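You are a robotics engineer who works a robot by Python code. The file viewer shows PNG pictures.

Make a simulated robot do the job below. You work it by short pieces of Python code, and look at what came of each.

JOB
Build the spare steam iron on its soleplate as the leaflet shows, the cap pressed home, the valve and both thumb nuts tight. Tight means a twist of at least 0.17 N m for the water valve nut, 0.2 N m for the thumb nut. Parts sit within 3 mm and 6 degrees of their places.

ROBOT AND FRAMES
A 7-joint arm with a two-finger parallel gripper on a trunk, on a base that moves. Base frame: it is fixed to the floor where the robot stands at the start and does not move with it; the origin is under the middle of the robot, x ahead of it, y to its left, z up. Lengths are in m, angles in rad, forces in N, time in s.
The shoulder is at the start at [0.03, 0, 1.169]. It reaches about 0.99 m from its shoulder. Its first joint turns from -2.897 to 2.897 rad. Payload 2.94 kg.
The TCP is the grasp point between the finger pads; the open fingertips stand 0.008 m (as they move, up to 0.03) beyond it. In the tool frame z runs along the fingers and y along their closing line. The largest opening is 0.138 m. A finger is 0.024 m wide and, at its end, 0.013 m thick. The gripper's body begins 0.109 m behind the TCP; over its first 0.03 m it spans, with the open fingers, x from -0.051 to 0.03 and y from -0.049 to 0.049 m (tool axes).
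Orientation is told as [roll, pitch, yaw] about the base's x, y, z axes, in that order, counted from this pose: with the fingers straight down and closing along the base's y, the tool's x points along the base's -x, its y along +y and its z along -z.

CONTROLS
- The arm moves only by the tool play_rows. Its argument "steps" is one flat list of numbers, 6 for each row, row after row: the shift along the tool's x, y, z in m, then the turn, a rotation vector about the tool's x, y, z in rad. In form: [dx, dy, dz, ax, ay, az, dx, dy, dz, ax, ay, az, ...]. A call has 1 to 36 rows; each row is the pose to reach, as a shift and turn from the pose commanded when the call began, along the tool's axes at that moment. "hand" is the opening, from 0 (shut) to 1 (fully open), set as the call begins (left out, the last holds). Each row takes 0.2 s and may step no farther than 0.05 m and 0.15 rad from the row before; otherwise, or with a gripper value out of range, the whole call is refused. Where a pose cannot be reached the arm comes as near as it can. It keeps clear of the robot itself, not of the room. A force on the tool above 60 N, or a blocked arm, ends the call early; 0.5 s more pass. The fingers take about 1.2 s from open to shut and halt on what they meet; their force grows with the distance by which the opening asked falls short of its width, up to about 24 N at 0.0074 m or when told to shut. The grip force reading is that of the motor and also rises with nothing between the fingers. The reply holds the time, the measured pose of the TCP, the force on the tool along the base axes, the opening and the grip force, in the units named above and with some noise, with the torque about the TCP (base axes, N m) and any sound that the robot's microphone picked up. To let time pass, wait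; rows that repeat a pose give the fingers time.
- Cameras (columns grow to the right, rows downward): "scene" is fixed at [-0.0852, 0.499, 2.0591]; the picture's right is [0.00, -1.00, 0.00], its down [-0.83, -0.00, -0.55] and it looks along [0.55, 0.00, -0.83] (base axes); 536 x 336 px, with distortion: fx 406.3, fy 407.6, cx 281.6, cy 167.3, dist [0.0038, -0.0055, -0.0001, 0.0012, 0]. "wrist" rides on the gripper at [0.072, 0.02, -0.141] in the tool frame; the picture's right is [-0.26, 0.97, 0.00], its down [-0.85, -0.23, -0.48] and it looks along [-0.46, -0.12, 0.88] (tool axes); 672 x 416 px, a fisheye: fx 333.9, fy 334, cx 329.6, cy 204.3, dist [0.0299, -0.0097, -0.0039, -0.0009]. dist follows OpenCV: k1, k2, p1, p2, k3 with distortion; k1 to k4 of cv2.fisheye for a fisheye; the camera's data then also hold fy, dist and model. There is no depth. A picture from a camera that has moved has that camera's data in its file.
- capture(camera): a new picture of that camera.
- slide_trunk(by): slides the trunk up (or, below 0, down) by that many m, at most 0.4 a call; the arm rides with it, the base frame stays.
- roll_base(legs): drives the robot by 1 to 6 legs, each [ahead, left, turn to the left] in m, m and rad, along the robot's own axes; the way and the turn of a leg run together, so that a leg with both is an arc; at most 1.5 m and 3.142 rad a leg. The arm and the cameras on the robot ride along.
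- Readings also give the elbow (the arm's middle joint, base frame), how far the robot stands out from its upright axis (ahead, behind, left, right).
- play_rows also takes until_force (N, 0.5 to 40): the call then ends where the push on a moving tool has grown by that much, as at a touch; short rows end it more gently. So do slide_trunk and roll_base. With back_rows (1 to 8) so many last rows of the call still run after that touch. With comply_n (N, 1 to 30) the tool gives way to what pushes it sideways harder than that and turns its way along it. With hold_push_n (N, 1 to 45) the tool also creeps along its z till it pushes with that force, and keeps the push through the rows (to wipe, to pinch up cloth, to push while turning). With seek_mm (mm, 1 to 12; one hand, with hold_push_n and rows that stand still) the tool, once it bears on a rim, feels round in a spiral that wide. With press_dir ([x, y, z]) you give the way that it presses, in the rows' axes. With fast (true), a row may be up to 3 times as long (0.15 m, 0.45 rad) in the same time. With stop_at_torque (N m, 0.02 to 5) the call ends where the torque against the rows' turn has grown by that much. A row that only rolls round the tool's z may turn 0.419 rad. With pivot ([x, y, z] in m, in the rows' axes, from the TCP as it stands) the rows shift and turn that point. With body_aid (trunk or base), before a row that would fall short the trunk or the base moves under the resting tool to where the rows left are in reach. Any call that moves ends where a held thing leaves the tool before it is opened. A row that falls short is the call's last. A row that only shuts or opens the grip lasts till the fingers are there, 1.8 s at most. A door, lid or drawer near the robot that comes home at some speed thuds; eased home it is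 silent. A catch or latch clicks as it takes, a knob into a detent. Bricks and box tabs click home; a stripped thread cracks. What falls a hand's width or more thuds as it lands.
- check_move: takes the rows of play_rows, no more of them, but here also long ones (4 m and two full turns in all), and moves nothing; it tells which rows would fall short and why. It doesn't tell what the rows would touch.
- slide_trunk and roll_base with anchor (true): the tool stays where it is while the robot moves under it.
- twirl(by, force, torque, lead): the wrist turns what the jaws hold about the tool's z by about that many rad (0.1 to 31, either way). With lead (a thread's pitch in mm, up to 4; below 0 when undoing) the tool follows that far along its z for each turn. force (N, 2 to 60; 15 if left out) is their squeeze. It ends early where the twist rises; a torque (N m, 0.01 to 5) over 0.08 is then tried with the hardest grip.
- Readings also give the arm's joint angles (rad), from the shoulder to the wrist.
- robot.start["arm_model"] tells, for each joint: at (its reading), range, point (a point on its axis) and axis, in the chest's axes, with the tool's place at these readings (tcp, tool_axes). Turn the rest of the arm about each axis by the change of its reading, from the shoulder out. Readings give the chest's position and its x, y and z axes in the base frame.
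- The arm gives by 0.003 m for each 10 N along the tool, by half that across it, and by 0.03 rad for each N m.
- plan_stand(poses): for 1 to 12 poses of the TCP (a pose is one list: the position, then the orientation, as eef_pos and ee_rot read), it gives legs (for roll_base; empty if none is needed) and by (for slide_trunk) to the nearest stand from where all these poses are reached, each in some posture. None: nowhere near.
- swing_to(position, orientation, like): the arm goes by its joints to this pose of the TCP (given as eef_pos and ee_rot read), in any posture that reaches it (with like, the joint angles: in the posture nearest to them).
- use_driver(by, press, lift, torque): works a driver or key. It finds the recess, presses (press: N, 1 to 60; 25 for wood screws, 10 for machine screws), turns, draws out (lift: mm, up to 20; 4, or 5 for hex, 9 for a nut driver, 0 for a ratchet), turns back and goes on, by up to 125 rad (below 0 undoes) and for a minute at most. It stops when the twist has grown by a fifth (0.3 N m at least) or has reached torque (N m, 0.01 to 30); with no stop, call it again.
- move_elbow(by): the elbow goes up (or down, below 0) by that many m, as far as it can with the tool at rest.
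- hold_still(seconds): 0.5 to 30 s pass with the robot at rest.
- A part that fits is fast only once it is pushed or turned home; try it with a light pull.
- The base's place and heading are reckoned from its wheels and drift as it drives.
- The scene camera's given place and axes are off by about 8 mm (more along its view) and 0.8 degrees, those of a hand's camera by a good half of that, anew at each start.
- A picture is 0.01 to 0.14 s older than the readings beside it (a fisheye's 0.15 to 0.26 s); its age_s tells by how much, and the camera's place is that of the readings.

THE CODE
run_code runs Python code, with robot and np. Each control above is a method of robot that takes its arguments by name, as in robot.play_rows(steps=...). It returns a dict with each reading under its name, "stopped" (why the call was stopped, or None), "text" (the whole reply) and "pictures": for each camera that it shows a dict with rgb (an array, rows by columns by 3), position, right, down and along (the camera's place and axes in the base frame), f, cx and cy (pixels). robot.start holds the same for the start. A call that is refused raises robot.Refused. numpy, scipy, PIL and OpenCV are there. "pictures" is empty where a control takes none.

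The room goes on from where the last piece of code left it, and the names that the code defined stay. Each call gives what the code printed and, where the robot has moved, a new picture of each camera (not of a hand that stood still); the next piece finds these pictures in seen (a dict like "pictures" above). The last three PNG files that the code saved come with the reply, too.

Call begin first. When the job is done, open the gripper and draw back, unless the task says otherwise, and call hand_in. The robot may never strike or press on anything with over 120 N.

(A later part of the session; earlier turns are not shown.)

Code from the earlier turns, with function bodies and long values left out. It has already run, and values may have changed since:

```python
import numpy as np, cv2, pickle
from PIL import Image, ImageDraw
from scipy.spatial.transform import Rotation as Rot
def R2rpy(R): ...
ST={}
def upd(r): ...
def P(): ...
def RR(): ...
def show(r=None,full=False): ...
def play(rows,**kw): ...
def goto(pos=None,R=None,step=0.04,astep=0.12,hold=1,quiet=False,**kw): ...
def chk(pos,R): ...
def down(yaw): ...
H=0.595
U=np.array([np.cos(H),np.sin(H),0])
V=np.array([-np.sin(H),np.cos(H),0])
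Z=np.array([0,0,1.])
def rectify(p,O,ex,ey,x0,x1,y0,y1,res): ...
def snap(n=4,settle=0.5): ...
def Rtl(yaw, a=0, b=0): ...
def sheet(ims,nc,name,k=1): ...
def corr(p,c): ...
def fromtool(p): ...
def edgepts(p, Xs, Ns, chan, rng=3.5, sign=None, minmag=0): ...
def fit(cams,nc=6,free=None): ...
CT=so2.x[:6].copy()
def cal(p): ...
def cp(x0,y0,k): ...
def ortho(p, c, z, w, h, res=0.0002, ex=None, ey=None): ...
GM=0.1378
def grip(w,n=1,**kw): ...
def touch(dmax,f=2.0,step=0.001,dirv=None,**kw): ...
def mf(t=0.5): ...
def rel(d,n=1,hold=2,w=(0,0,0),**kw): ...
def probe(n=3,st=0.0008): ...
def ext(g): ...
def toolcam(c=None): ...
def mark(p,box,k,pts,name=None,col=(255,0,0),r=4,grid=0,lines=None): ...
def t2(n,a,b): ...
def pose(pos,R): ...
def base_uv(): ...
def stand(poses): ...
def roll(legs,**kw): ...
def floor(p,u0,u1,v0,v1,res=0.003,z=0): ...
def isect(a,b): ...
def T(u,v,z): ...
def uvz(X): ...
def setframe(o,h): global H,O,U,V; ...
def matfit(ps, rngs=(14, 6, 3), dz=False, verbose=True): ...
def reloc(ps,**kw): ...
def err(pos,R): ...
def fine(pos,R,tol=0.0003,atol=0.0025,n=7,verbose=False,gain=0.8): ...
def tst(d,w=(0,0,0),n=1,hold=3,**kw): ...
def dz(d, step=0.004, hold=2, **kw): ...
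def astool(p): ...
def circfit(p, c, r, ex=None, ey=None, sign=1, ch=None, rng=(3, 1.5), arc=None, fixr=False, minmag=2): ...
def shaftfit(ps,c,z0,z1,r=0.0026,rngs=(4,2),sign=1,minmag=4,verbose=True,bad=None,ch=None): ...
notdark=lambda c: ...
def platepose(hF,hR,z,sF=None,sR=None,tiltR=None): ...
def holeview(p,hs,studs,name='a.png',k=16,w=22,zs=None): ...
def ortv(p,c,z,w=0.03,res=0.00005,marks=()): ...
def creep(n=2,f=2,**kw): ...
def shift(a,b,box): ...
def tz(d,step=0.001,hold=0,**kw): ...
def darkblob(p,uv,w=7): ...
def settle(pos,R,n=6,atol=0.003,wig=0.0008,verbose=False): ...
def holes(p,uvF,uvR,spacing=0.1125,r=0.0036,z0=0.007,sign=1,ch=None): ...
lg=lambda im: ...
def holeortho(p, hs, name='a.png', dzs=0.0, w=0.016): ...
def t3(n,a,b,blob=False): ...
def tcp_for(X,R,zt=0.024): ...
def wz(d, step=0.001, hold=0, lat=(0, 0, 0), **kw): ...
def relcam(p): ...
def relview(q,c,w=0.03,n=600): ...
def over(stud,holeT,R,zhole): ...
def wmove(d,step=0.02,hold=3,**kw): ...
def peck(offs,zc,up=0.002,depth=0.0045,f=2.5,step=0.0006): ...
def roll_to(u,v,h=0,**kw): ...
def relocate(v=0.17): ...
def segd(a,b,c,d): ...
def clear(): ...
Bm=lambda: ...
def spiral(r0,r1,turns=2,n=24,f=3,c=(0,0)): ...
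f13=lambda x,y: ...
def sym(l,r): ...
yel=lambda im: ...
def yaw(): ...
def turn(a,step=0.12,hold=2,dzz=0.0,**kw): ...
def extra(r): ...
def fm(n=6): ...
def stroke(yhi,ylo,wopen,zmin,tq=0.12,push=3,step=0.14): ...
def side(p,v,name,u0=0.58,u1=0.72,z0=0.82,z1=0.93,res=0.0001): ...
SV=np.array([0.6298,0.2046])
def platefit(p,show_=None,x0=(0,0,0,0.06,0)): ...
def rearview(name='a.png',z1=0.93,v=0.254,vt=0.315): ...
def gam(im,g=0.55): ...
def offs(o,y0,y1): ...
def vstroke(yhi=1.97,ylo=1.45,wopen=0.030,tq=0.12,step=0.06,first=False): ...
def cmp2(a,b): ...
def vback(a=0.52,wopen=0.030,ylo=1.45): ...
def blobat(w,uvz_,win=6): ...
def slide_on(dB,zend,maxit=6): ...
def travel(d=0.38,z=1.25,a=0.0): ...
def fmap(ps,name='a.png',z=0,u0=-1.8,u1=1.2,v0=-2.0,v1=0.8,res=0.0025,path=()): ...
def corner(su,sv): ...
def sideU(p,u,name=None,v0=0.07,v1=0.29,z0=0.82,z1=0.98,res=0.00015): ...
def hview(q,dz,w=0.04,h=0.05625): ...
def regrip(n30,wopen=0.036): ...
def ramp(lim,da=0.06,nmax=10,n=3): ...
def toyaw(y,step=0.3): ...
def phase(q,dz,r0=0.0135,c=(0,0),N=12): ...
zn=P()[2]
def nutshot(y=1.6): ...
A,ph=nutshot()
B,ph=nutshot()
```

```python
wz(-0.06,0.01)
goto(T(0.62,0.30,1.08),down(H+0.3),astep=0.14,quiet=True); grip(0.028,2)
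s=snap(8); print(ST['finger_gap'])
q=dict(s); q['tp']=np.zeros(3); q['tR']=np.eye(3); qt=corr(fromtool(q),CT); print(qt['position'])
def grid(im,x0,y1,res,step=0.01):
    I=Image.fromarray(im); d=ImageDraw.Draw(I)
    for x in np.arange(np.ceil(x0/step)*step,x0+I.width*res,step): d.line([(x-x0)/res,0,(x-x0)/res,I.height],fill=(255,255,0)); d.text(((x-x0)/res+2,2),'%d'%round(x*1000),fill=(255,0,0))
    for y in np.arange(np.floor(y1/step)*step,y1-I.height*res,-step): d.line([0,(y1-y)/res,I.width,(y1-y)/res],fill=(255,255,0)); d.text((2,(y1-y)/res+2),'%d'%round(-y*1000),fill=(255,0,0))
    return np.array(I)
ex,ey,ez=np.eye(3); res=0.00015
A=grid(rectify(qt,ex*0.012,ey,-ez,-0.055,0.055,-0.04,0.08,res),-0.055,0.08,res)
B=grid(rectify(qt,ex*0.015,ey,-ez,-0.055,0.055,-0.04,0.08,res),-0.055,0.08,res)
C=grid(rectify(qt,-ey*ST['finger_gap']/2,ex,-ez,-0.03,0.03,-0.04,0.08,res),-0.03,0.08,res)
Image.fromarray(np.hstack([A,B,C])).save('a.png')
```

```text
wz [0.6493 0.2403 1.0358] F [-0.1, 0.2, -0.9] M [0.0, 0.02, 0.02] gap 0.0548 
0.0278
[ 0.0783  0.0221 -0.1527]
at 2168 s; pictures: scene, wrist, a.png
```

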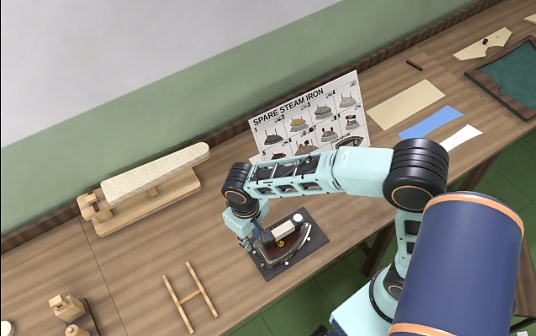

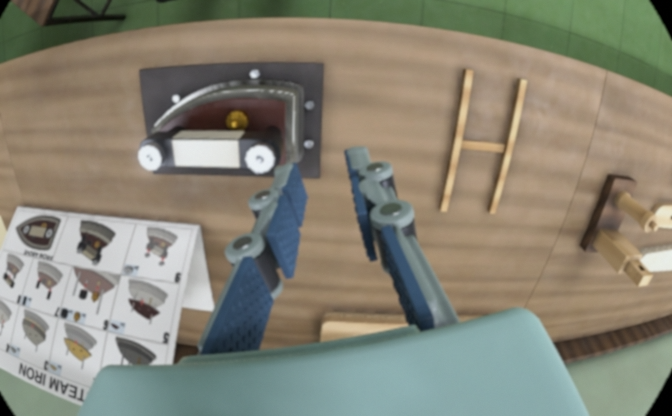

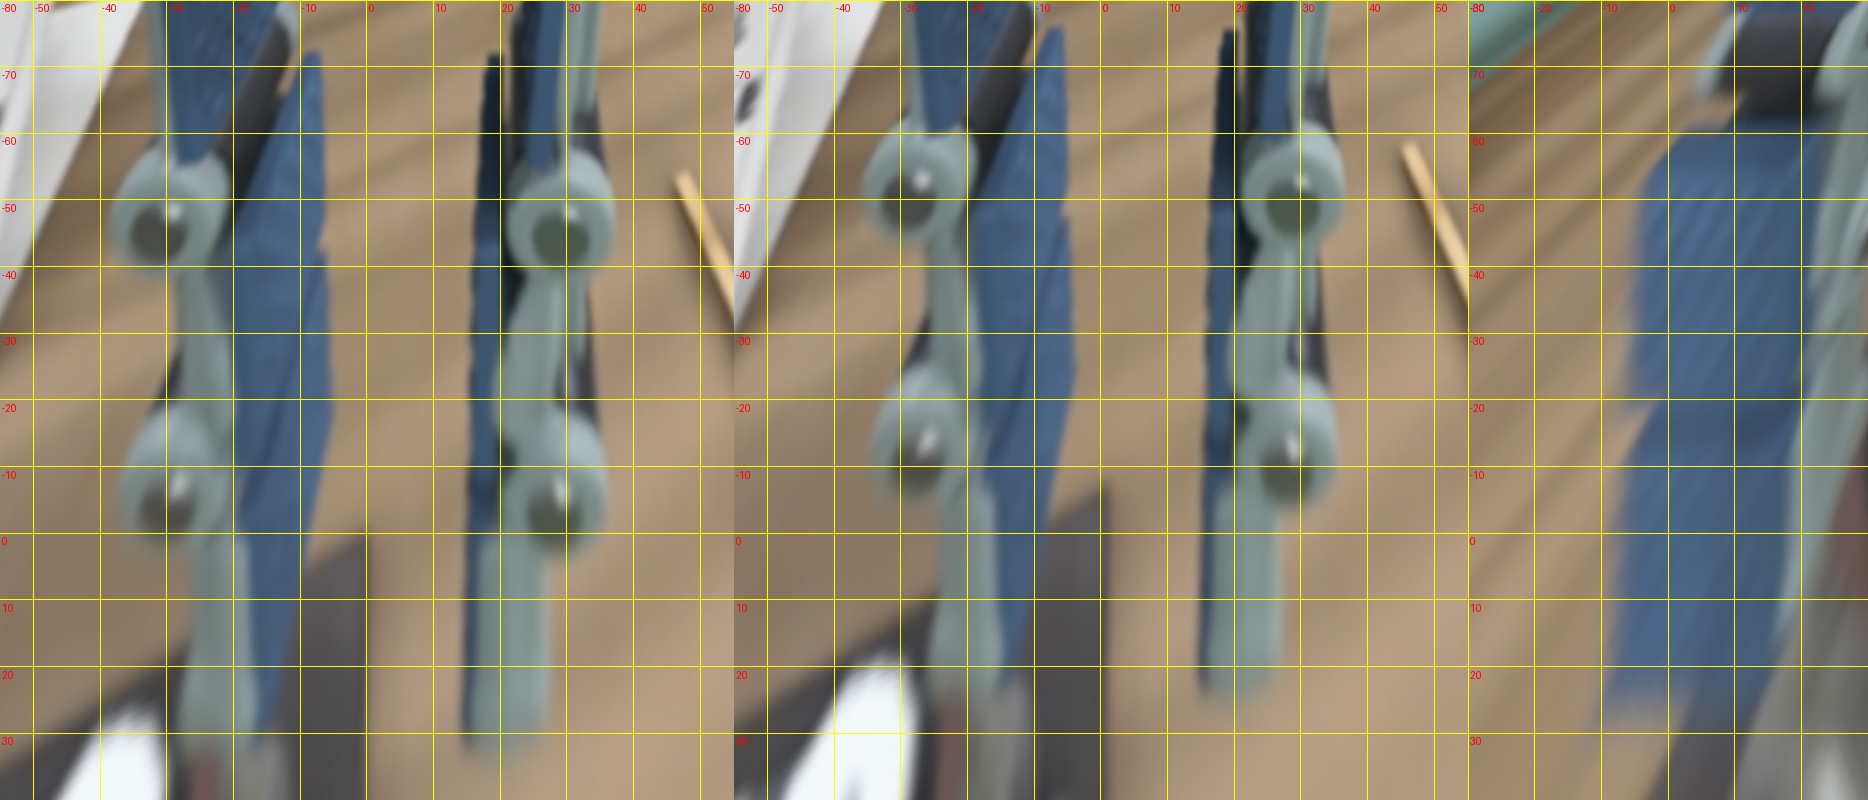

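```python
def boxpts(x,y0,y1,z0,z1,d=0.0015):
    xs=np.linspace(-x,x,int(2*x/d)+2); ys=np.linspace(y0,y1,int((y1-y0)/d)+2); zs=np.linspace(z0,z1,int((z1-z0)/d)+2)
    G=np.stack(np.meshgrid(xs,ys,zs,indexing='ij'),-1); m=np.zeros(G.shape[:3],bool); m[[0,-1]]=1; m[:,[0,-1]]=1; m[:,:,[0,-1]]=1
    return G[m]
def fingpts(g):
    A=np.vstack([boxpts(0.012,g/2,g/2+0.0135,-0.032,0),boxpts(0.0165,g/2,g/2+0.023,-0.10,-0.030)]); return np.vstack([A,A*[1,-1,1]])
def cyl(X,c,r,z0,z1):
    dr=np.hypot(X[:,0]-c[0],X[:,1]-c[1])-r; dz=np.maximum(z0-X[:,2],X[:,2]-z1); return (np.hypot(np.maximum(dr,0),np.maximum(dz,0))+np.minimum(np.maximum(dr,dz),0)).min()
def clear(a,s_,psi,g,zt=None):
    R=Rtl(psi,a); zt=zt or 0.8817+0.012*np.sin(a); tip=np.array([s_*np.cos(psi),s_*np.sin(psi),zt]); X=fingpts(g)@R.T+tip
    q_=np.abs(X-[0.0195,-0.021,0.9305])-[0.0155,0.074,0.0145]; hd=(np.linalg.norm(np.maximum(q_,0),axis=1)+np.minimum(q_.max(1),0)).min()
    return np.round(np.array([hd,cyl(X,(0.0195,0.0355),0.0108,0.88,0.917),cyl(X,(0.031,-0.0293),0.0135,0.88,0.8955)])*1000,1)
for a in (0.55,0.65,0.75,0.85):
    for s_ in (0,0.002,0.004):
        print(a,s_,'cover',round((0.894-(0.8817+0.012*np.sin(a)-s_*np.tan(a)))*1000,1),*[(p,clear(a,s_,np.radians(p),0.027).tolist()) for p in (-20,-12,0,12,20)])
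```

```text
0.55 0 cover 6.0 (-20, [-6.2, 2.2, 15.4]) (-12, [-2.0, 1.1, 12.7]) (0, [5.6, 1.8, 7.4]) (12, [-2.0, 5.8, 2.7]) (20, [-6.2, 9.4, 0.7])
0.55 0.002 cover 7.3 (-20, [-7.4, 2.2, 13.4]) (-12, [-4.0, 1.0, 10.7]) (0, [3.6, 0.4, 5.4]) (12, [-4.0, 3.9, 1.0]) (20, [-7.4, 7.4, -0.4])
0.55 0.004 cover 8.5 (-20, [-8.7, 1.1, 11.4]) (-12, [-5.9, 1.0, 8.7]) (0, [1.6, -0.8, 3.4]) (12, [-5.9, 2.0, -0.6]) (20, [-8.7, 5.4, -1.3])
0.65 0 cover 5.0 (-20, [-3.8, 2.2, 16.1]) (-12, [1.3, 1.2, 13.4]) (0, [7.5, 2.3, 8.1]) (12, [1.3, 6.5, 3.3]) (20, [-3.8, 10.1, 1.4])
0.65 0.002 cover 6.6 (-20, [-5.6, 2.2, 14.1]) (-12, [-0.6, 1.0, 11.4]) (0, [6.0, 0.8, 6.1]) (12, [-0.6, 4.5, 1.7]) (20, [-5.6, 8.1, 0.6])
0.65 0.004 cover 8.1 (-20, [-6.8, 2.2, 12.1]) (-12, [-2.6, 1.0, 9.4]) (0, [4.4, -0.4, 4.2]) (12, [-2.6, 2.6, 0.7]) (20, [-6.8, 6.1, -0.1])
0.75 0 cover 4.1 (-20, [-0.6, 2.2, 17.1]) (-12, [4.5, 1.3, 14.4]) (0, [8.7, 2.9, 9.2]) (12, [4.5, 7.3, 4.7]) (20, [-0.6, 10.9, 2.9])
0.75 0.002 cover 6.0 (-20, [-2.5, 2.2, 15.1]) (-12, [2.6, 1.0, 12.4]) (0, [7.3, 1.4, 7.3]) (12, [2.6, 5.3, 3.4]) (20, [-2.5, 8.9, 1.8])
0.75 0.004 cover 7.8 (-20, [-4.4, 2.2, 13.1]) (-12, [0.7, 1.0, 10.5]) (0, [5.8, 0.0, 5.5]) (12, [0.7, 3.4, 2.1]) (20, [-4.4, 6.9, 0.8])
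0.85 0 cover 3.3 (-20, [2.5, 2.2, 18.2]) (-12, [5.9, 1.6, 15.6]) (0, [9.7, 3.6, 10.6]) (12, [5.9, 8.1, 6.3]) (20, [2.5, 11.7, 4.2])
0.85 0.002 cover 5.6 (-20, [0.6, 2.2, 16.3]) (-12, [4.6, 1.1, 13.7]) (0, [8.3, 2.0, 8.8]) (12, [4.6, 6.1, 4.9]) (20, [0.6, 9.7, 3.0])
0.85 0.004 cover 7.8 (-20, [-1.3, 2.2, 14.4]) (-12, [3.3, 1.0, 11.8]) (0, [7.0, 0.6, 7.1]) (12, [3.3, 4.2, 3.5]) (20, [-1.3, 7.7, 1.8])
at 2168 s; pictures: none, as the robot has not moved
```

```python
for a in (1.05,1.15,1.25):
    for s_ in (0.003,0.005,0.007):
        print(a,s_,'cover+3',round((0.894-(0.8817+0.012*np.sin(a)+(0.0031-s_)*np.tan(a)))*1000,1),*[(p,clear(a,s_,np.radians(p),0.029).tolist()) for p in (-25,-12,0,12,25)])
def vpose(psi,a=1.15,s_=0.005,dz=0.0,c=None,back=0.0):
    c=SV if c is None else c
    R=Rtl(H+psi,a); h=np.array([np.cos(psi),np.sin(psi)]); tip=T(*(np.array(c)+(s_-back)*h),0.8817+0.012*np.sin(a)+dz)
    return tip-R[:,2]*0.029,R
poses=[list(map(float,np.r_[p,R2rpy(R)])) for p,R in (vpose(np.radians(x)) for x in (-25,0,25))]
stand(poses)
print(robot.start['arm_model'])
```

```text
1.05 0.003 cover+3 1.7 (-25, [1.6, 1.6, 19.3]) (-12, [6.3, 0.3, 15.6]) (0, [9.2, 2.1, 10.9]) (12, [6.3, 6.9, 6.2]) (25, [1.6, 12.9, 2.2])
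1.05 0.005 cover+3 5.2 (-25, [-0.2, 1.6, 17.5]) (-12, [5.3, 0.0, 13.9]) (0, [8.2, 0.6, 9.2]) (12, [5.3, 4.9, 4.6]) (25, [-0.2, 10.9, 1.2])
1.05 0.007 cover+3 8.7 (-25, [-2.0, 1.6, 15.7]) (-12, [4.3, -0.0, 12.1]) (0, [7.2, -0.9, 7.5]) (12, [4.3, 2.9, 3.0]) (25, [-2.0, 8.9, 0.1])
1.15 0.003 cover+3 1.1 (-25, [4.1, 1.6, 20.7]) (-12, [7.3, 0.6, 17.0]) (0, [9.7, 3.0, 12.1]) (12, [7.3, 7.9, 7.1]) (25, [4.1, 14.0, 2.7])
1.15 0.005 cover+3 5.6 (-25, [2.3, 1.6, 18.9]) (-12, [6.5, 0.1, 15.2]) (0, [8.9, 1.4, 10.3]) (12, [6.5, 6.0, 5.4]) (25, [2.3, 12.0, 1.4])
1.15 0.007 cover+3 10.1 (-25, [0.5, 1.6, 17.1]) (-12, [5.7, -0.0, 13.4]) (0, [8.1, -0.1, 8.5]) (12, [5.7, 4.0, 3.7]) (25, [0.5, 10.0, 0.4])
1.25 0.003 cover+3 0.6 (-25, [6.0, 1.6, 22.0]) (-12, [8.2, 1.0, 18.2]) (0, [10.1, 4.0, 13.0]) (12, [8.2, 9.1, 7.8]) (25, [6.0, 15.1, 3.1])
1.25 0.005 cover+3 6.6 (-25, [4.7, 1.6, 20.1]) (-12, [7.6, 0.4, 16.2]) (0, [9.4, 2.3, 11.1]) (12, [7.6, 7.1, 6.0]) (25, [4.7, 13.1, 1.9])
1.25 0.007 cover+3 12.6 (-25, [2.9, 1.6, 18.2]) (-12, [6.9, 0.0, 14.4]) (0, [8.8, 0.7, 9.3]) (12, [6.9, 5.1, 4.2]) (25, [2.9, 11.1, 0.7])
legs: [[-0.15, 0.0, 0.0]]
by: 0.0
  -> [0.1235 0.053 ] 0.057945501414136236
{'at': [-0.08587, 0.24801, -0.1508, 1.83923, 0.04259, 1.05732, -0.08116], 'range': [[-2.86234, 2.86234], [-1.46608, 2.05949], [-2.56563, 2.56563], [0.03491, 2.56563], [-2.86234, 2.86234], [-2.00713, 2.00713], [-3.00197, 3.00197]], 'point': [[0.03, 0.0, -0.14], [0.03, 0.0, 0.0], [0.0564, 0.0023, 0.1047], [0.1512, 0.0053, 0.3407], [0.2653, -0.0025, 0.3154], [0.4719, -0.0193, 0.1985], [0.4719, -0.0193, 0.1285]], 'axis': [[0.0, 0.0, -1.0], [-0.0858, 0.9963, 0.0], [0.2446, 0.0211, 0.9694], [0.0601, 0.9975, -0.0369], [0.8682, -0.0705, -0.4912], [0.0811, 0.9967, 0.0003], [0.0001, 0.0003, -1.0]], 'slides': [False, False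, False, False, False, False, False], 'tcp': [0.4719, -0.0192, -0.0735], 'tool_axes': [[-1.0, 0.0, -0.0001], [0.0, 1.0, 0.0003], [0.0001, 0.0003, -1.0]]}
at 2168 s; pictures: scene, wrist
```

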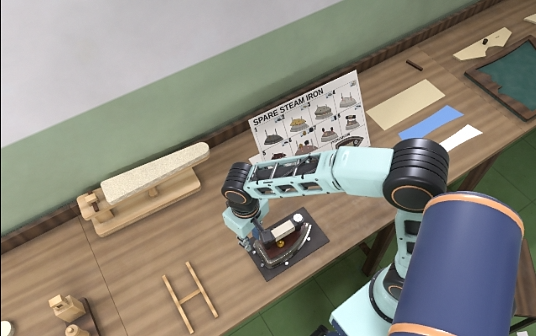

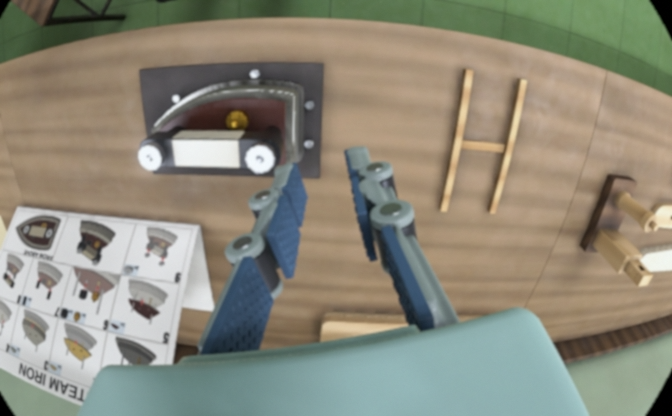

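```python
grip(GM); goto(T(0.70,0.15,1.10),down(H),quiet=True)
roll_to(-0.05,0.20,base_uv()[2])
ps=[]
for u_,v_,z_,a_ in ((0.60,0.15,1.08,0.0),(0.65,0.16,1.05,0.0)):
    r=goto(T(u_,v_,z_),Rtl(H,a_),astep=0.14,quiet=True); ps.append(cal(snap()))
matfit(ps,dz=True); reloc(ps); print(base_uv())
va=cal(snap(8))
Image.fromarray(ortv(va,(0.6297,0.205),0.8945,0.08,0.0001)).save('b.png')
p,R=vpose(0,1.2,back=0.06,dz=0.01)
goto(T(0.56,0.205,1.03),Rtl(H,0.7),quiet=True)
print(chk(p,R)[:200])
goto(p+Z*0.05,R,step=0.02,astep=0.1,quiet=True)
goto(p,R,step=0.01,until_force=4,quiet=True)
vb=cal(snap(10)); print(uvz(vb['position']),ST['joint angles'],uvz(P()))
sideU(vb,0.6297,'a.png',v0=0.14,v1=0.27,z0=0.86,z1=0.96,res=0.0001);
```

```text
dt 2.3 [-0.0485  0.2014  0.0559] None [0.485, 0.283, 0.288, 0.283]
mat: du,dv mm [ 1.07 -1.67] dth -0.0042 dz 0.1 n [60 47 37 60] rms 0.35
mat: du,dv mm [ 1.08 -1.66] dth -0.0042 dz 0.0 n [60 47 37 60] rms 0.34
[-0.0472  0.2023  0.0541]
every row is in reach
[0.3788 0.2272 0.8938] [0.051, 0.92, 0.007, 2.299, 0.012, -1.276, -0.009] [0.5495 0.2051 0.9115]
at 2185 s; pictures: scene, wrist, b.png, a.png
```

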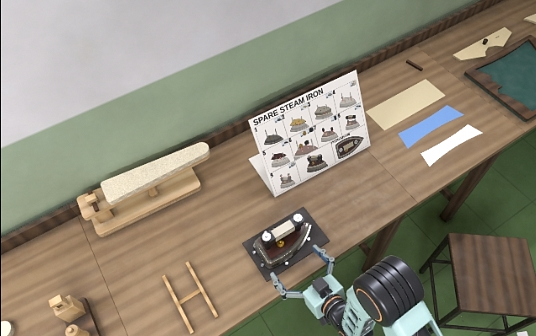

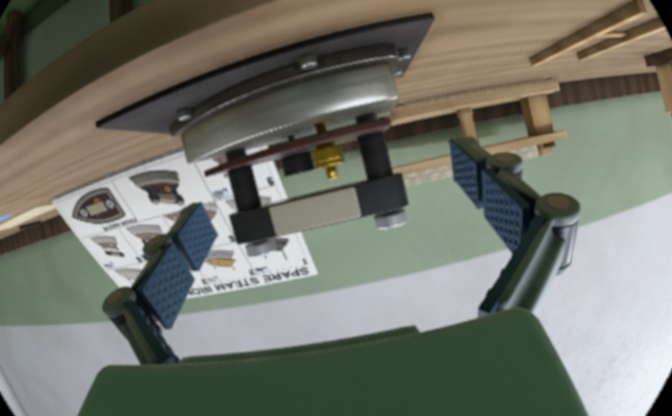

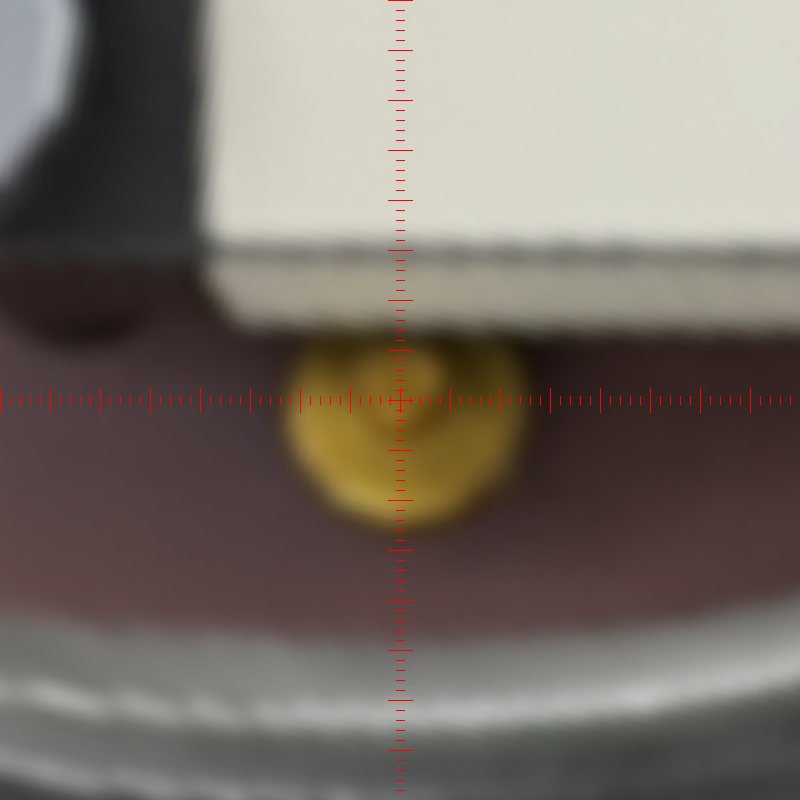

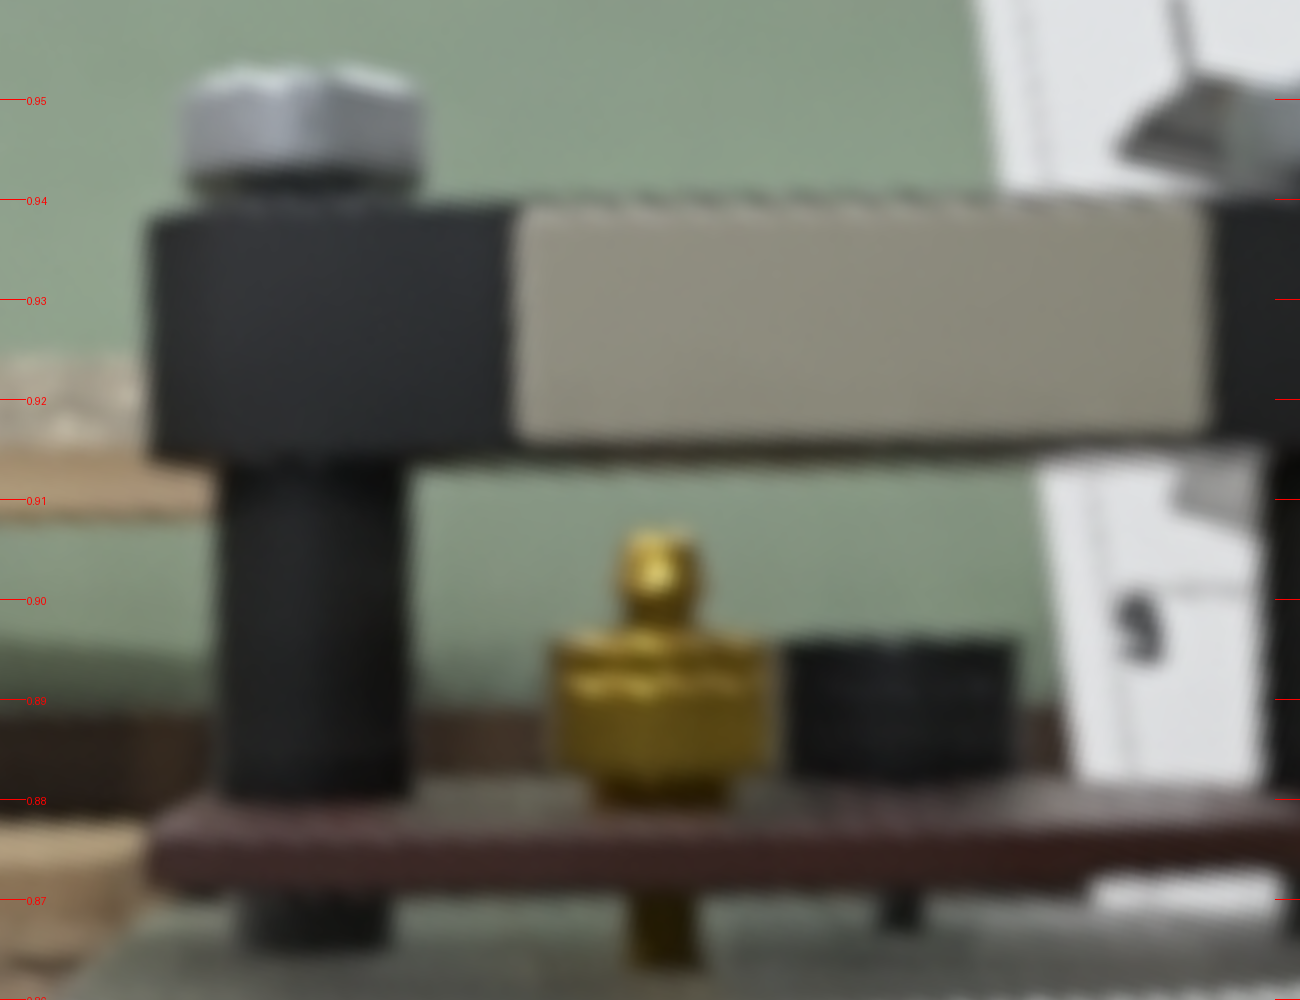

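```python
cV=np.array([0.6289,0.2042]); aV=1.2; dzV=0.002
def vp(psi,back=0.0,dz=None): return vpose(np.radians(psi),aV,0.0045,dzV if dz is None else dz,cV,back)
def rowsP(poses):
    p0,Ra=P(),RR(); return [list(np.r_[Ra.T@(p-p0),Rot.from_matrix(Ra.T@R).as_rotvec()]) for p,R in poses]
grip(0.033,2)
goto(*vp(20,0.05,0.004),step=0.01,astep=0.06,until_force=4,quiet=True)
goto(*vp(20,0.018),step=0.004,until_force=3,quiet=True)
settle(*vp(20,0.018),3)
s=snap(8); vc=cal(s); print(uvz(P()),ST['joint angles'],ST['finger_gap'])
Image.fromarray(s['rgb'][::-1,::-1][150:330,230:460]).resize((1150,900),Image.LANCZOS).save('b.png')
def vside(p,psi,name=None,w=0.08):
    h=np.cos(psi)*U+np.sin(psi)*V; l=np.cross(Z,h); res=w/900
    im=rectify(p,T(*cV,0),-l,Z,-w/2,w/2,0.865,0.925,res); I=Image.fromarray(im); d=ImageDraw.Draw(I)
    for z in np.arange(0.87,0.925,0.01): d.line([0,(0.925-z)/res,25,(0.925-z)/res],fill=(255,0,0)); d.text((27,(0.925-z)/res-5),'%.2f'%z,fill=(255,0,0))
    for k in range(-20,21): d.line([450+k*0.001/res,0,450+k*0.001/res,18 if k%5==0 else 8],fill=(255,0,0))
    d.line([450,0,450,I.height],fill=(255,0,0))
    if name: I.save(name)
    return np.array(I)
vside(vc,np.radians(20),'a.png');
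```

```text
settled; rot err [ 3.  -2.7 -0. ] res [-0.2 -0.1  0. ]
[0.5887 0.1895 0.9055] [0.19, 0.969, -0.136, 2.079, -0.614, -1.176, 0.159] 0.0332
at 2198 s; pictures: scene, wrist, b.png, a.png
```

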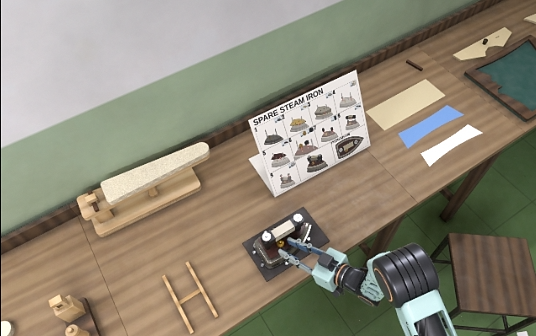

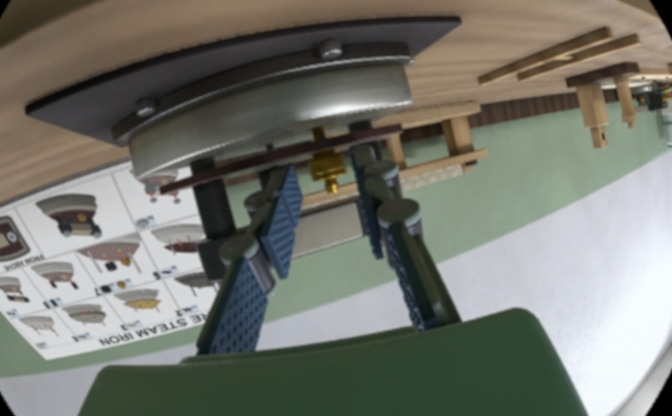

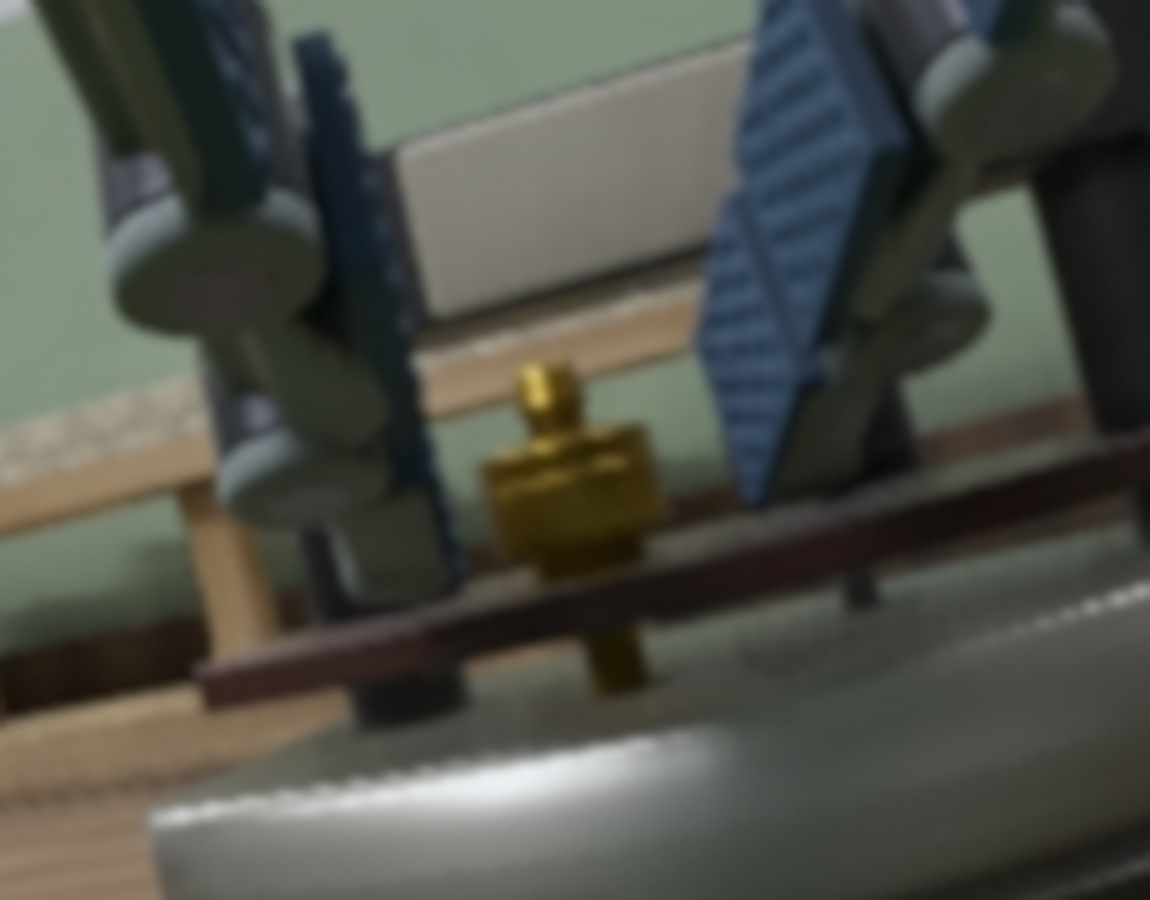

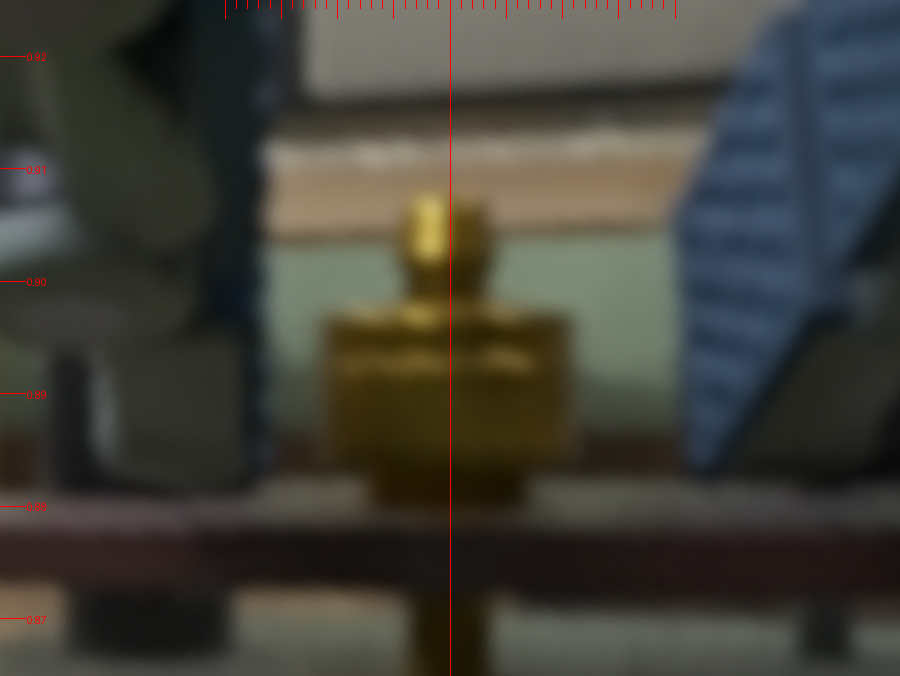

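```python
sV=0.0045
PIV=np.array([sV*np.cos(aV),0,0.029-sV*np.sin(aV)]); AX=np.array([np.sin(aV),0,np.cos(aV)]); HT=np.array([-np.cos(aV),0,np.sin(aV)])
def vrow(a,back=0.0):
    Rw=Rot.from_rotvec(AX*a).as_matrix(); return list(np.r_[PIV-Rw@PIV-Rw@HT*back,AX*a])
def psi(): 
    h=RR()@HT; return np.degrees(np.arctan2(h@V,h@U))
def twist(r,key='wrist_force'):
    F=np.array(r.get(key,r['wrist_force'])); return round(float(r['moment'][2]+np.cross(-RR()@PIV,F)[2]),3)
def ftool(F): 
    h=RR()@HT; return np.round([F@h,F@np.cross(Z,h),F[2]],1)
def vramp(lim,da=0.06,pmin=-22,n=2):
    while psi()-np.degrees(da)>pmin-0.7:
        r=play([vrow(da/2),vrow(da)]); e=extra(r); m0=twist(r)
        a=[upd(robot.hold_still(seconds=0.5)) for i in range(n)]; ms=[twist(x,'mean force') for x in a]; e+=''.join(extra(x) for x in a)
        F=np.mean([x['mean force'] for x in a],0)
        print('psi',round(psi(),1),'F(h,l,z)',ftool(F),'T',m0,ms,'gap',ST['finger_gap'],e,r['stopped'] or '')
        if np.mean(ms)>lim or m0>lim+0.08 or r['stopped'] or 'heard' in e or np.linalg.norm(F)>12: return True
        if np.linalg.norm(F)>3.5: play([list(np.r_[RR().T@F/12000,0,0,0])])
    return False
dzV=0.001
grip(0.029,2)
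r=goto(*vp(20,0.0),step=0.002,until_force=3,hold=2)
print(uvz(P()+RR()@PIV),psi(),fm(2))
r=grip(0.0,4); print(ST['finger_gap'],extra(r),ftool(mf(1)),twist(ST,'mean force'))
s=snap(8); vside(cal(s),np.radians(psi()),'a.png');
```

```text
t 2201.8 pos [0.5144, 0.4577, 0.905] rot [0.013, -1.202, 0.817] F [0.2, -0.5, -0.2] M [0.05, -0.01, 0.0] gap 0.0292 gf 0.0 stop None
    mean force: [-0.03, -0.11, -0.25] | joints allow a turn about the tool's z of: [5.411, -4.538]
[0.6292 0.2039 0.8945] 19.95158154501153 [ 0.155 -0.11   0.235  0.005  0.     0.015]
0.023  [0.1 0.6 0.1] -0.033
at 2206 s; pictures: scene, wrist, a.png
```

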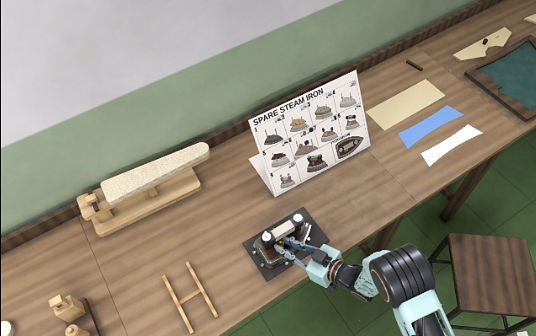

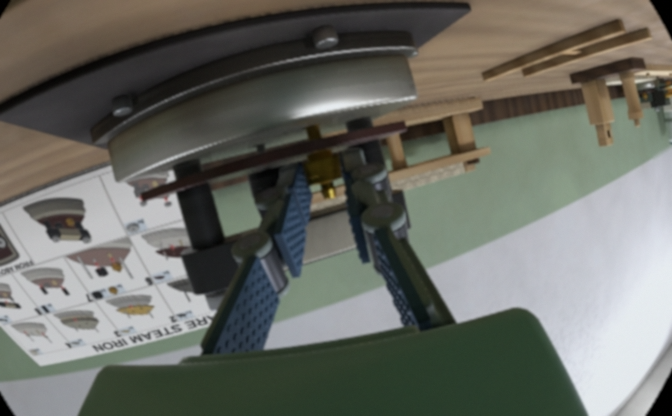

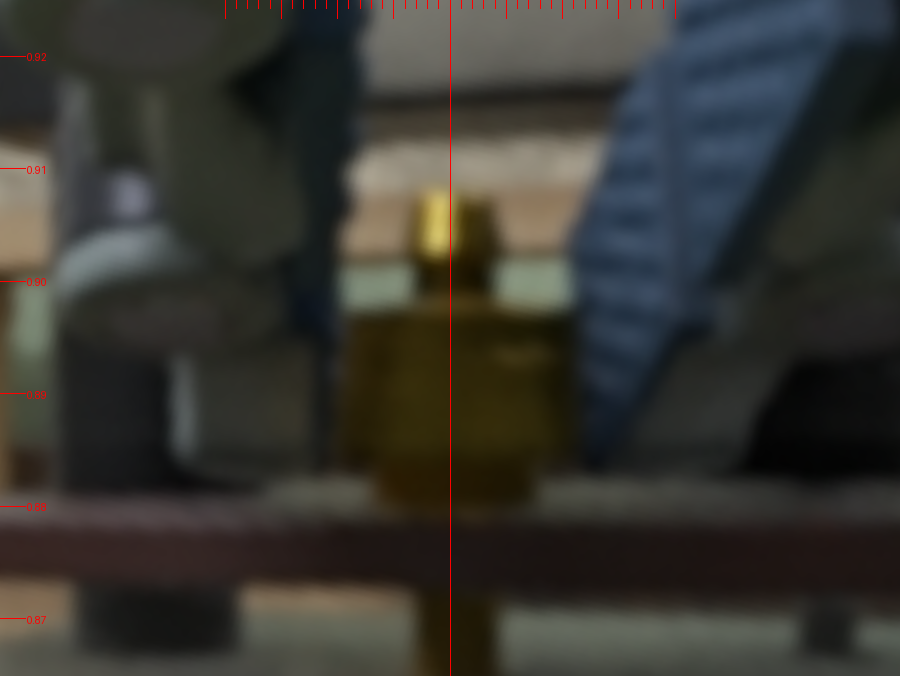

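```python
done=vramp(0.24,da=0.06)
s=snap(8); vside(cal(s),np.radians(psi()),'a.png');
```

```text
psi 16.8 F(h,l,z) [0.  1.7 0.1] T 0.056 [0.009, -0.003] gap 0.023  
psi 13.2 F(h,l,z) [-0.1  1.   2.6] T 0.088 [0.037, 0.049] gap 0.023  
psi 9.5 F(h,l,z) [0.2 0.6 0.5] T 0.053 [0.067, 0.025] gap 0.023  
psi 6.4 F(h,l,z) [-0.3  1.2 -0. ] T 0.049 [0.015, 0.091] gap 0.023  
psi 2.8 F(h,l,z) [-1.9 -0.2  0. ] T 0.029 [0.029, 0.031] gap 0.023  
psi -0.4 F(h,l,z) [0.2 0.5 2.4] T 0.059 [0.07, 0.069] gap 0.023  
psi -3.9 F(h,l,z) [ 0.5 -0.8  0.7] T 0.125 [0.068, 0.078] gap 0.023  
psi -7.2 F(h,l,z) [-1.  -1.1  0.2] T 0.145 [0.039, 0.042] gap 0.023  
psi -10.9 F(h,l,z) [ 0.9 -2.5 -0.2] T 0.083 [0.052, 0.081] gap 0.023  
psi -14.1 F(h,l,z) [ 2.4 -1.1 -0. ] T 0.125 [0.063, 0.098] gap 0.023  
psi -17.8 F(h,l,z) [ 3.6 -1.1  1.8] T 0.113 [0.047, 0.074] gap 0.023  
psi -21.0 F(h,l,z) [ 2.4 -2.3  0.5] T 0.092 [0.087, 0.049] gap 0.023
at 2227 s; pictures: scene, wrist, a.png
```

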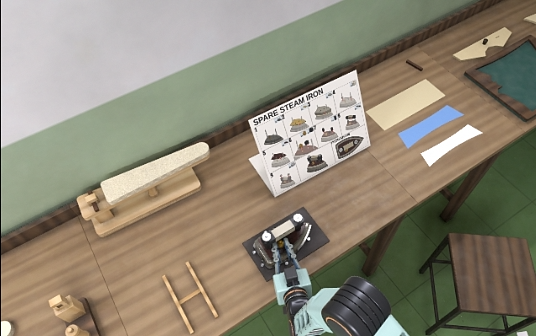

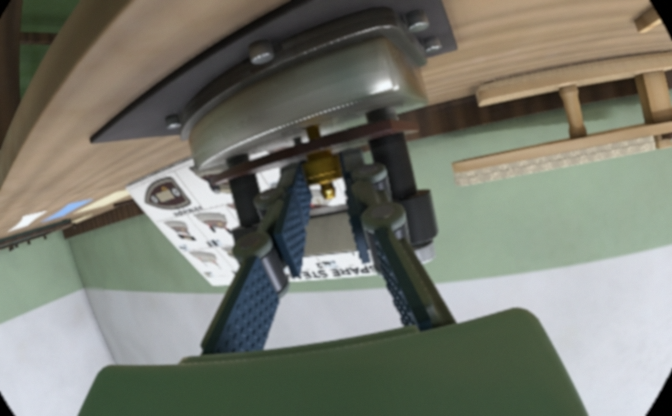

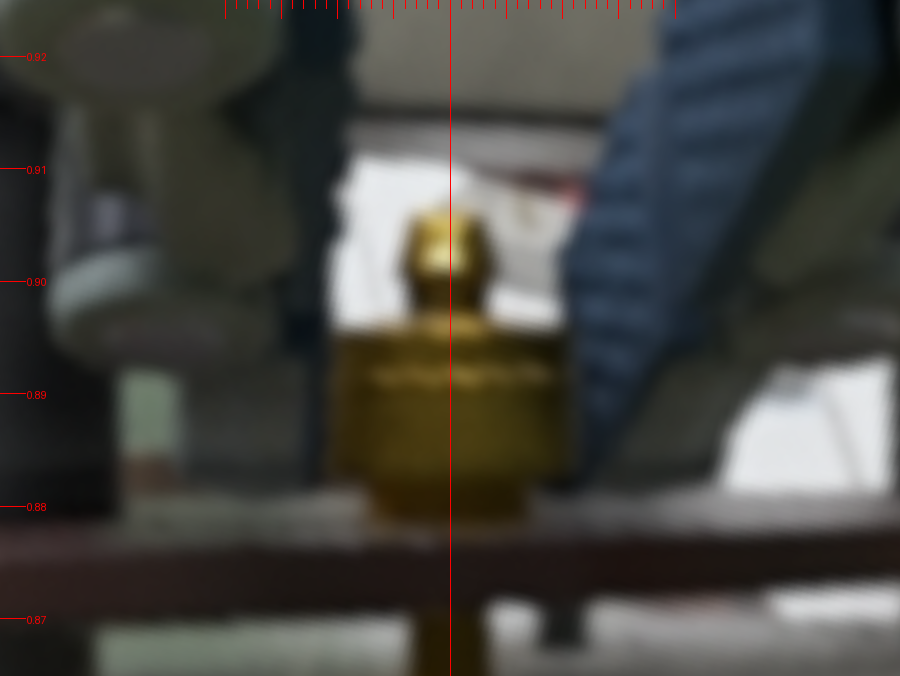

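```python
def vregrip(deg=30):
    F=mf()
    if np.linalg.norm(F)>2: play([list(np.r_[RR().T@F/12000,0,0,0])])
    r=grip(0.0285,2); e=extra(r); a=-np.radians(deg)
    rows=[vrow(0,0.003),vrow(0,0.006)]+[vrow(a*k/6,0.006) for k in range(1,7)]+[vrow(a,0.004),vrow(a,0.002),vrow(a,0),vrow(a,0)]
    r=play(rows,until_force=4); e+=extra(r)
    if r['stopped']: show(r); return False
    r=grip(0.0,4); print('regrip',np.round(uvz(P()+RR()@PIV),4),round(psi(),1),ST['finger_gap'],e+extra(r),ftool(mf(1)),twist(ST,'mean force')); return True
if vregrip(): done=vramp(0.24,da=0.058)
s=snap(8); vside(cal(s),np.radians(psi()),'a.png');
```

```text
regrip [0.6294 0.2051 0.8938] 8.7 0.0229  [-0.   0.5 -0.3] 0.008
psi 5.4 F(h,l,z) [0.6 0.7 0. ] T 0.049 [0.062, 0.015] gap 0.0228  
psi 2.2 F(h,l,z) [2.3 0.6 0.1] T 0.107 [0.068, -0.006] gap 0.0228  
psi -1.5 F(h,l,z) [3.1 0.2 0.5] T -0.054 [-0.024, -0.053] gap 0.0228  
psi -4.7 F(h,l,z) [1.9 0.4 0.7] T 0.003 [-0.029, -0.06] gap 0.0228  
psi -7.9 F(h,l,z) [ 0.5 -0.4  0.5] T 0.029 [0.079, 0.047] gap 0.0228  
psi -11.2 F(h,l,z) [-0.6 -0.8  0. ] T 0.094 [0.098, 0.059] gap 0.0228  
psi -14.4 F(h,l,z) [-0.  -0.9 -0. ] T 0.169 [0.04, 0.082] gap 0.0228  
psi -17.7 F(h,l,z) [ 0.2 -0.2 -0.1] T 0.118 [0.088, 0.033] gap 0.0228  
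psi -21.0 F(h,l,z) [ 1.9 -1.   0.3] T 0.091 [0.042, 0.062] gap 0.0228
at 2249 s; pictures: scene, wrist, a.png
```

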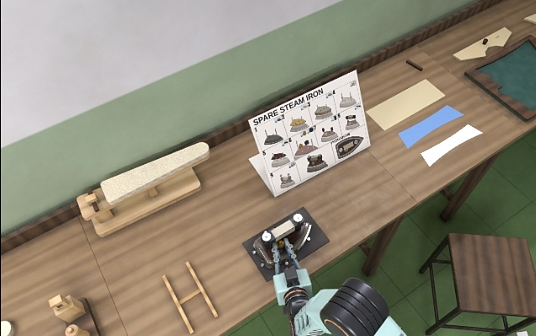

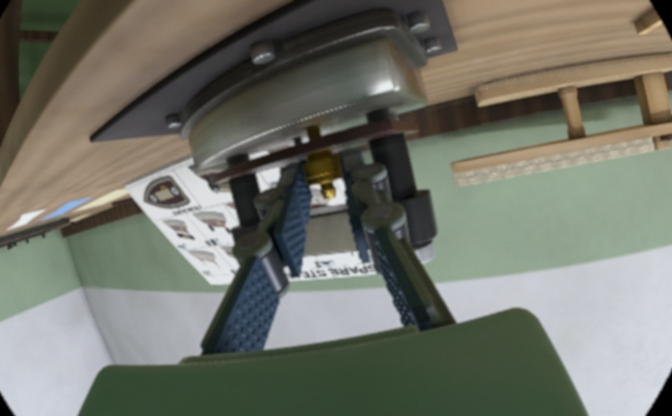

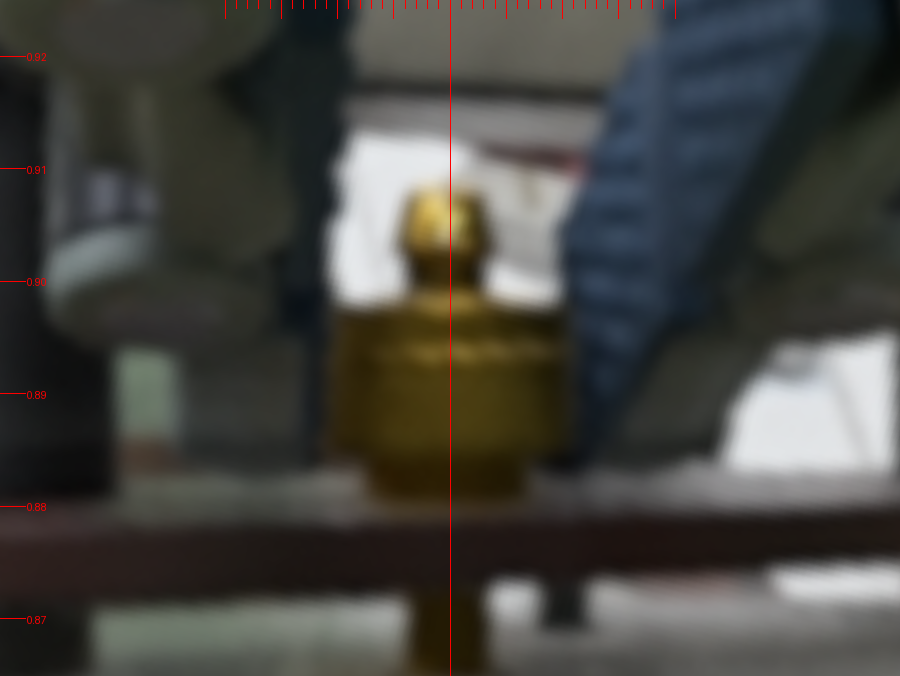

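```python
if vregrip(): done=vramp(0.24,da=0.058)
```

```text
regrip [0.6281 0.2051 0.8938] 8.9 0.023  [ 0.3 -0.5  0.2] 0.08
psi 5.7 F(h,l,z) [0.5 0.7 0. ] T 0.028 [0.062, 0.005] gap 0.023  
psi 2.2 F(h,l,z) [ 0.2 -0.2 -0. ] T 0.02 [0.015, -0.017] gap 0.0231  
psi -0.8 F(h,l,z) [ 0.3 -0.1  0.3] T 0.123 [0.032, 0.022] gap 0.0231  
psi -4.6 F(h,l,z) [-0.5 -0.5 -0.2] T -0.036 [-0.04, 0.003] gap 0.023  
psi -7.8 F(h,l,z) [ 2.2 -0.1  0.6] T -0.009 [-0.022, -0.012] gap 0.023  
psi -10.9 F(h,l,z) [-0.   0.7  0.2] T 0.069 [-0.0, 0.037] gap 0.023  
psi -14.3 F(h,l,z) [-0.1  1.2  0. ] T 0.007 [0.041, 0.013] gap 0.023  
psi -17.6 F(h,l,z) [ 0.2 -0.   0.1] T 0.026 [0.064, 0.026] gap 0.023  
psi -20.9 F(h,l,z) [ 2.5  0.4 -0.3] T 0.129 [0.075, 0.068] gap 0.023
at 2271 s; pictures: scene, wrist
```

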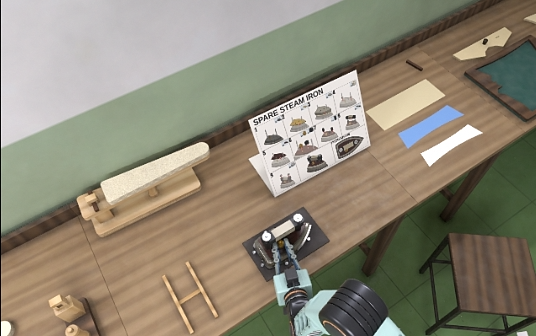

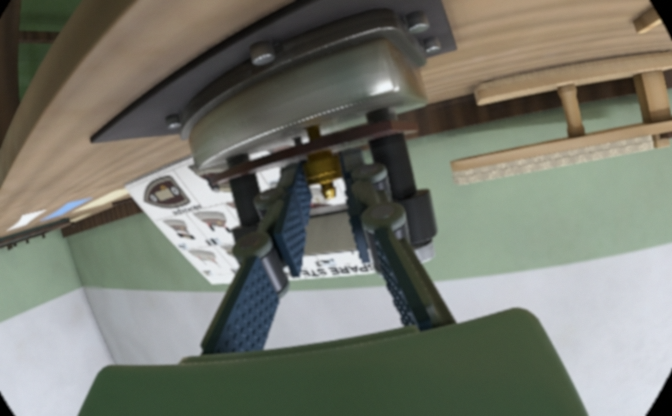

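```python
def setS(s_):
    global sV,PIV
    sV=s_; PIV=np.array([sV*np.cos(aV),0,0.029-sV*np.sin(aV)])
def vp(psi_,back=0.0,dz=None): return vpose(np.radians(psi_),aV,sV,dzV if dz is None else dz,cV,back)
def vopen():
    F=mf()
    if np.linalg.norm(F)>2: play([list(np.r_[RR().T@F/12000,0,0,0])])
    r=grip(0.028,2); e=extra(r)
    r=play([vrow(0,b) for b in (0.003,0.007,0.012,0.018,0.024)],until_force=4); e+=extra(r)
    if e or r['stopped']: print('vopen',e,r['stopped'])
def vshot():
    goto(*vp(0,0.026),step=0.005,astep=0.06,until_force=4,quiet=True); grip(0.05,2)
    p=cal(snap(16)); im=rectify(p,T(*cV,0),-V,Z,-0.018,0.018,0.876,0.912,0.00006); grip(0.028,2); return gam(im)
def vgrip(ps):
    goto(*vp(ps,0.02),step=0.005,astep=0.06,until_force=4,quiet=True); settle(*vp(ps,0.014),3)
    r=play([vrow(0,-0.002*k) for k in range(1,8)]+[vrow(0,-0.014)],until_force=3)
    if r['stopped']: show(r)
    r=grip(0.0,4); print('grip',np.round(uvz(P()+RR()@PIV),4),round(psi(),1),ST['finger_gap'],extra(r),ftool(mf(1)),twist(ST,'mean force'))
vopen(); setS(0.008); dzV=0.0005; cV=np.array([0.6289,0.2046])
A=vshot()
vgrip(9)
done=vramp(0.24,da=0.052,pmin=-6)
vopen(); B=vshot()
Image.fromarray(np.hstack([A,B])).save('a.png')
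```

```text
settled; rot err [-5.3  3.6  4.4] res [0.5 1.5 0.4]
grip [0.6286 0.2042 0.8939] 8.7 0.0229  [ 0.5 -0.5  0.1] 0.02
psi 6.0 F(h,l,z) [ 1.5 -0.7  0.4] T 0.112 [0.063, 0.065] gap 0.0229  
psi 3.0 F(h,l,z) [ 0.7 -0.1  0.3] T 0.136 [0.06, 0.024] gap 0.0229  
psi 0.1 F(h,l,z) [0.5 0.7 0.2] T 0.109 [0.055, 0.079] gap 0.0229  
psi -2.9 F(h,l,z) [ 1.7 -0.3  0.5] T 0.157 [0.031, 0.032] gap 0.0229  
psi -5.8 F(h,l,z) [0.7 0.5 0.3] T 0.149 [0.101, 0.07] gap 0.0229
at 2306 s; pictures: scene, wrist, a.png
```

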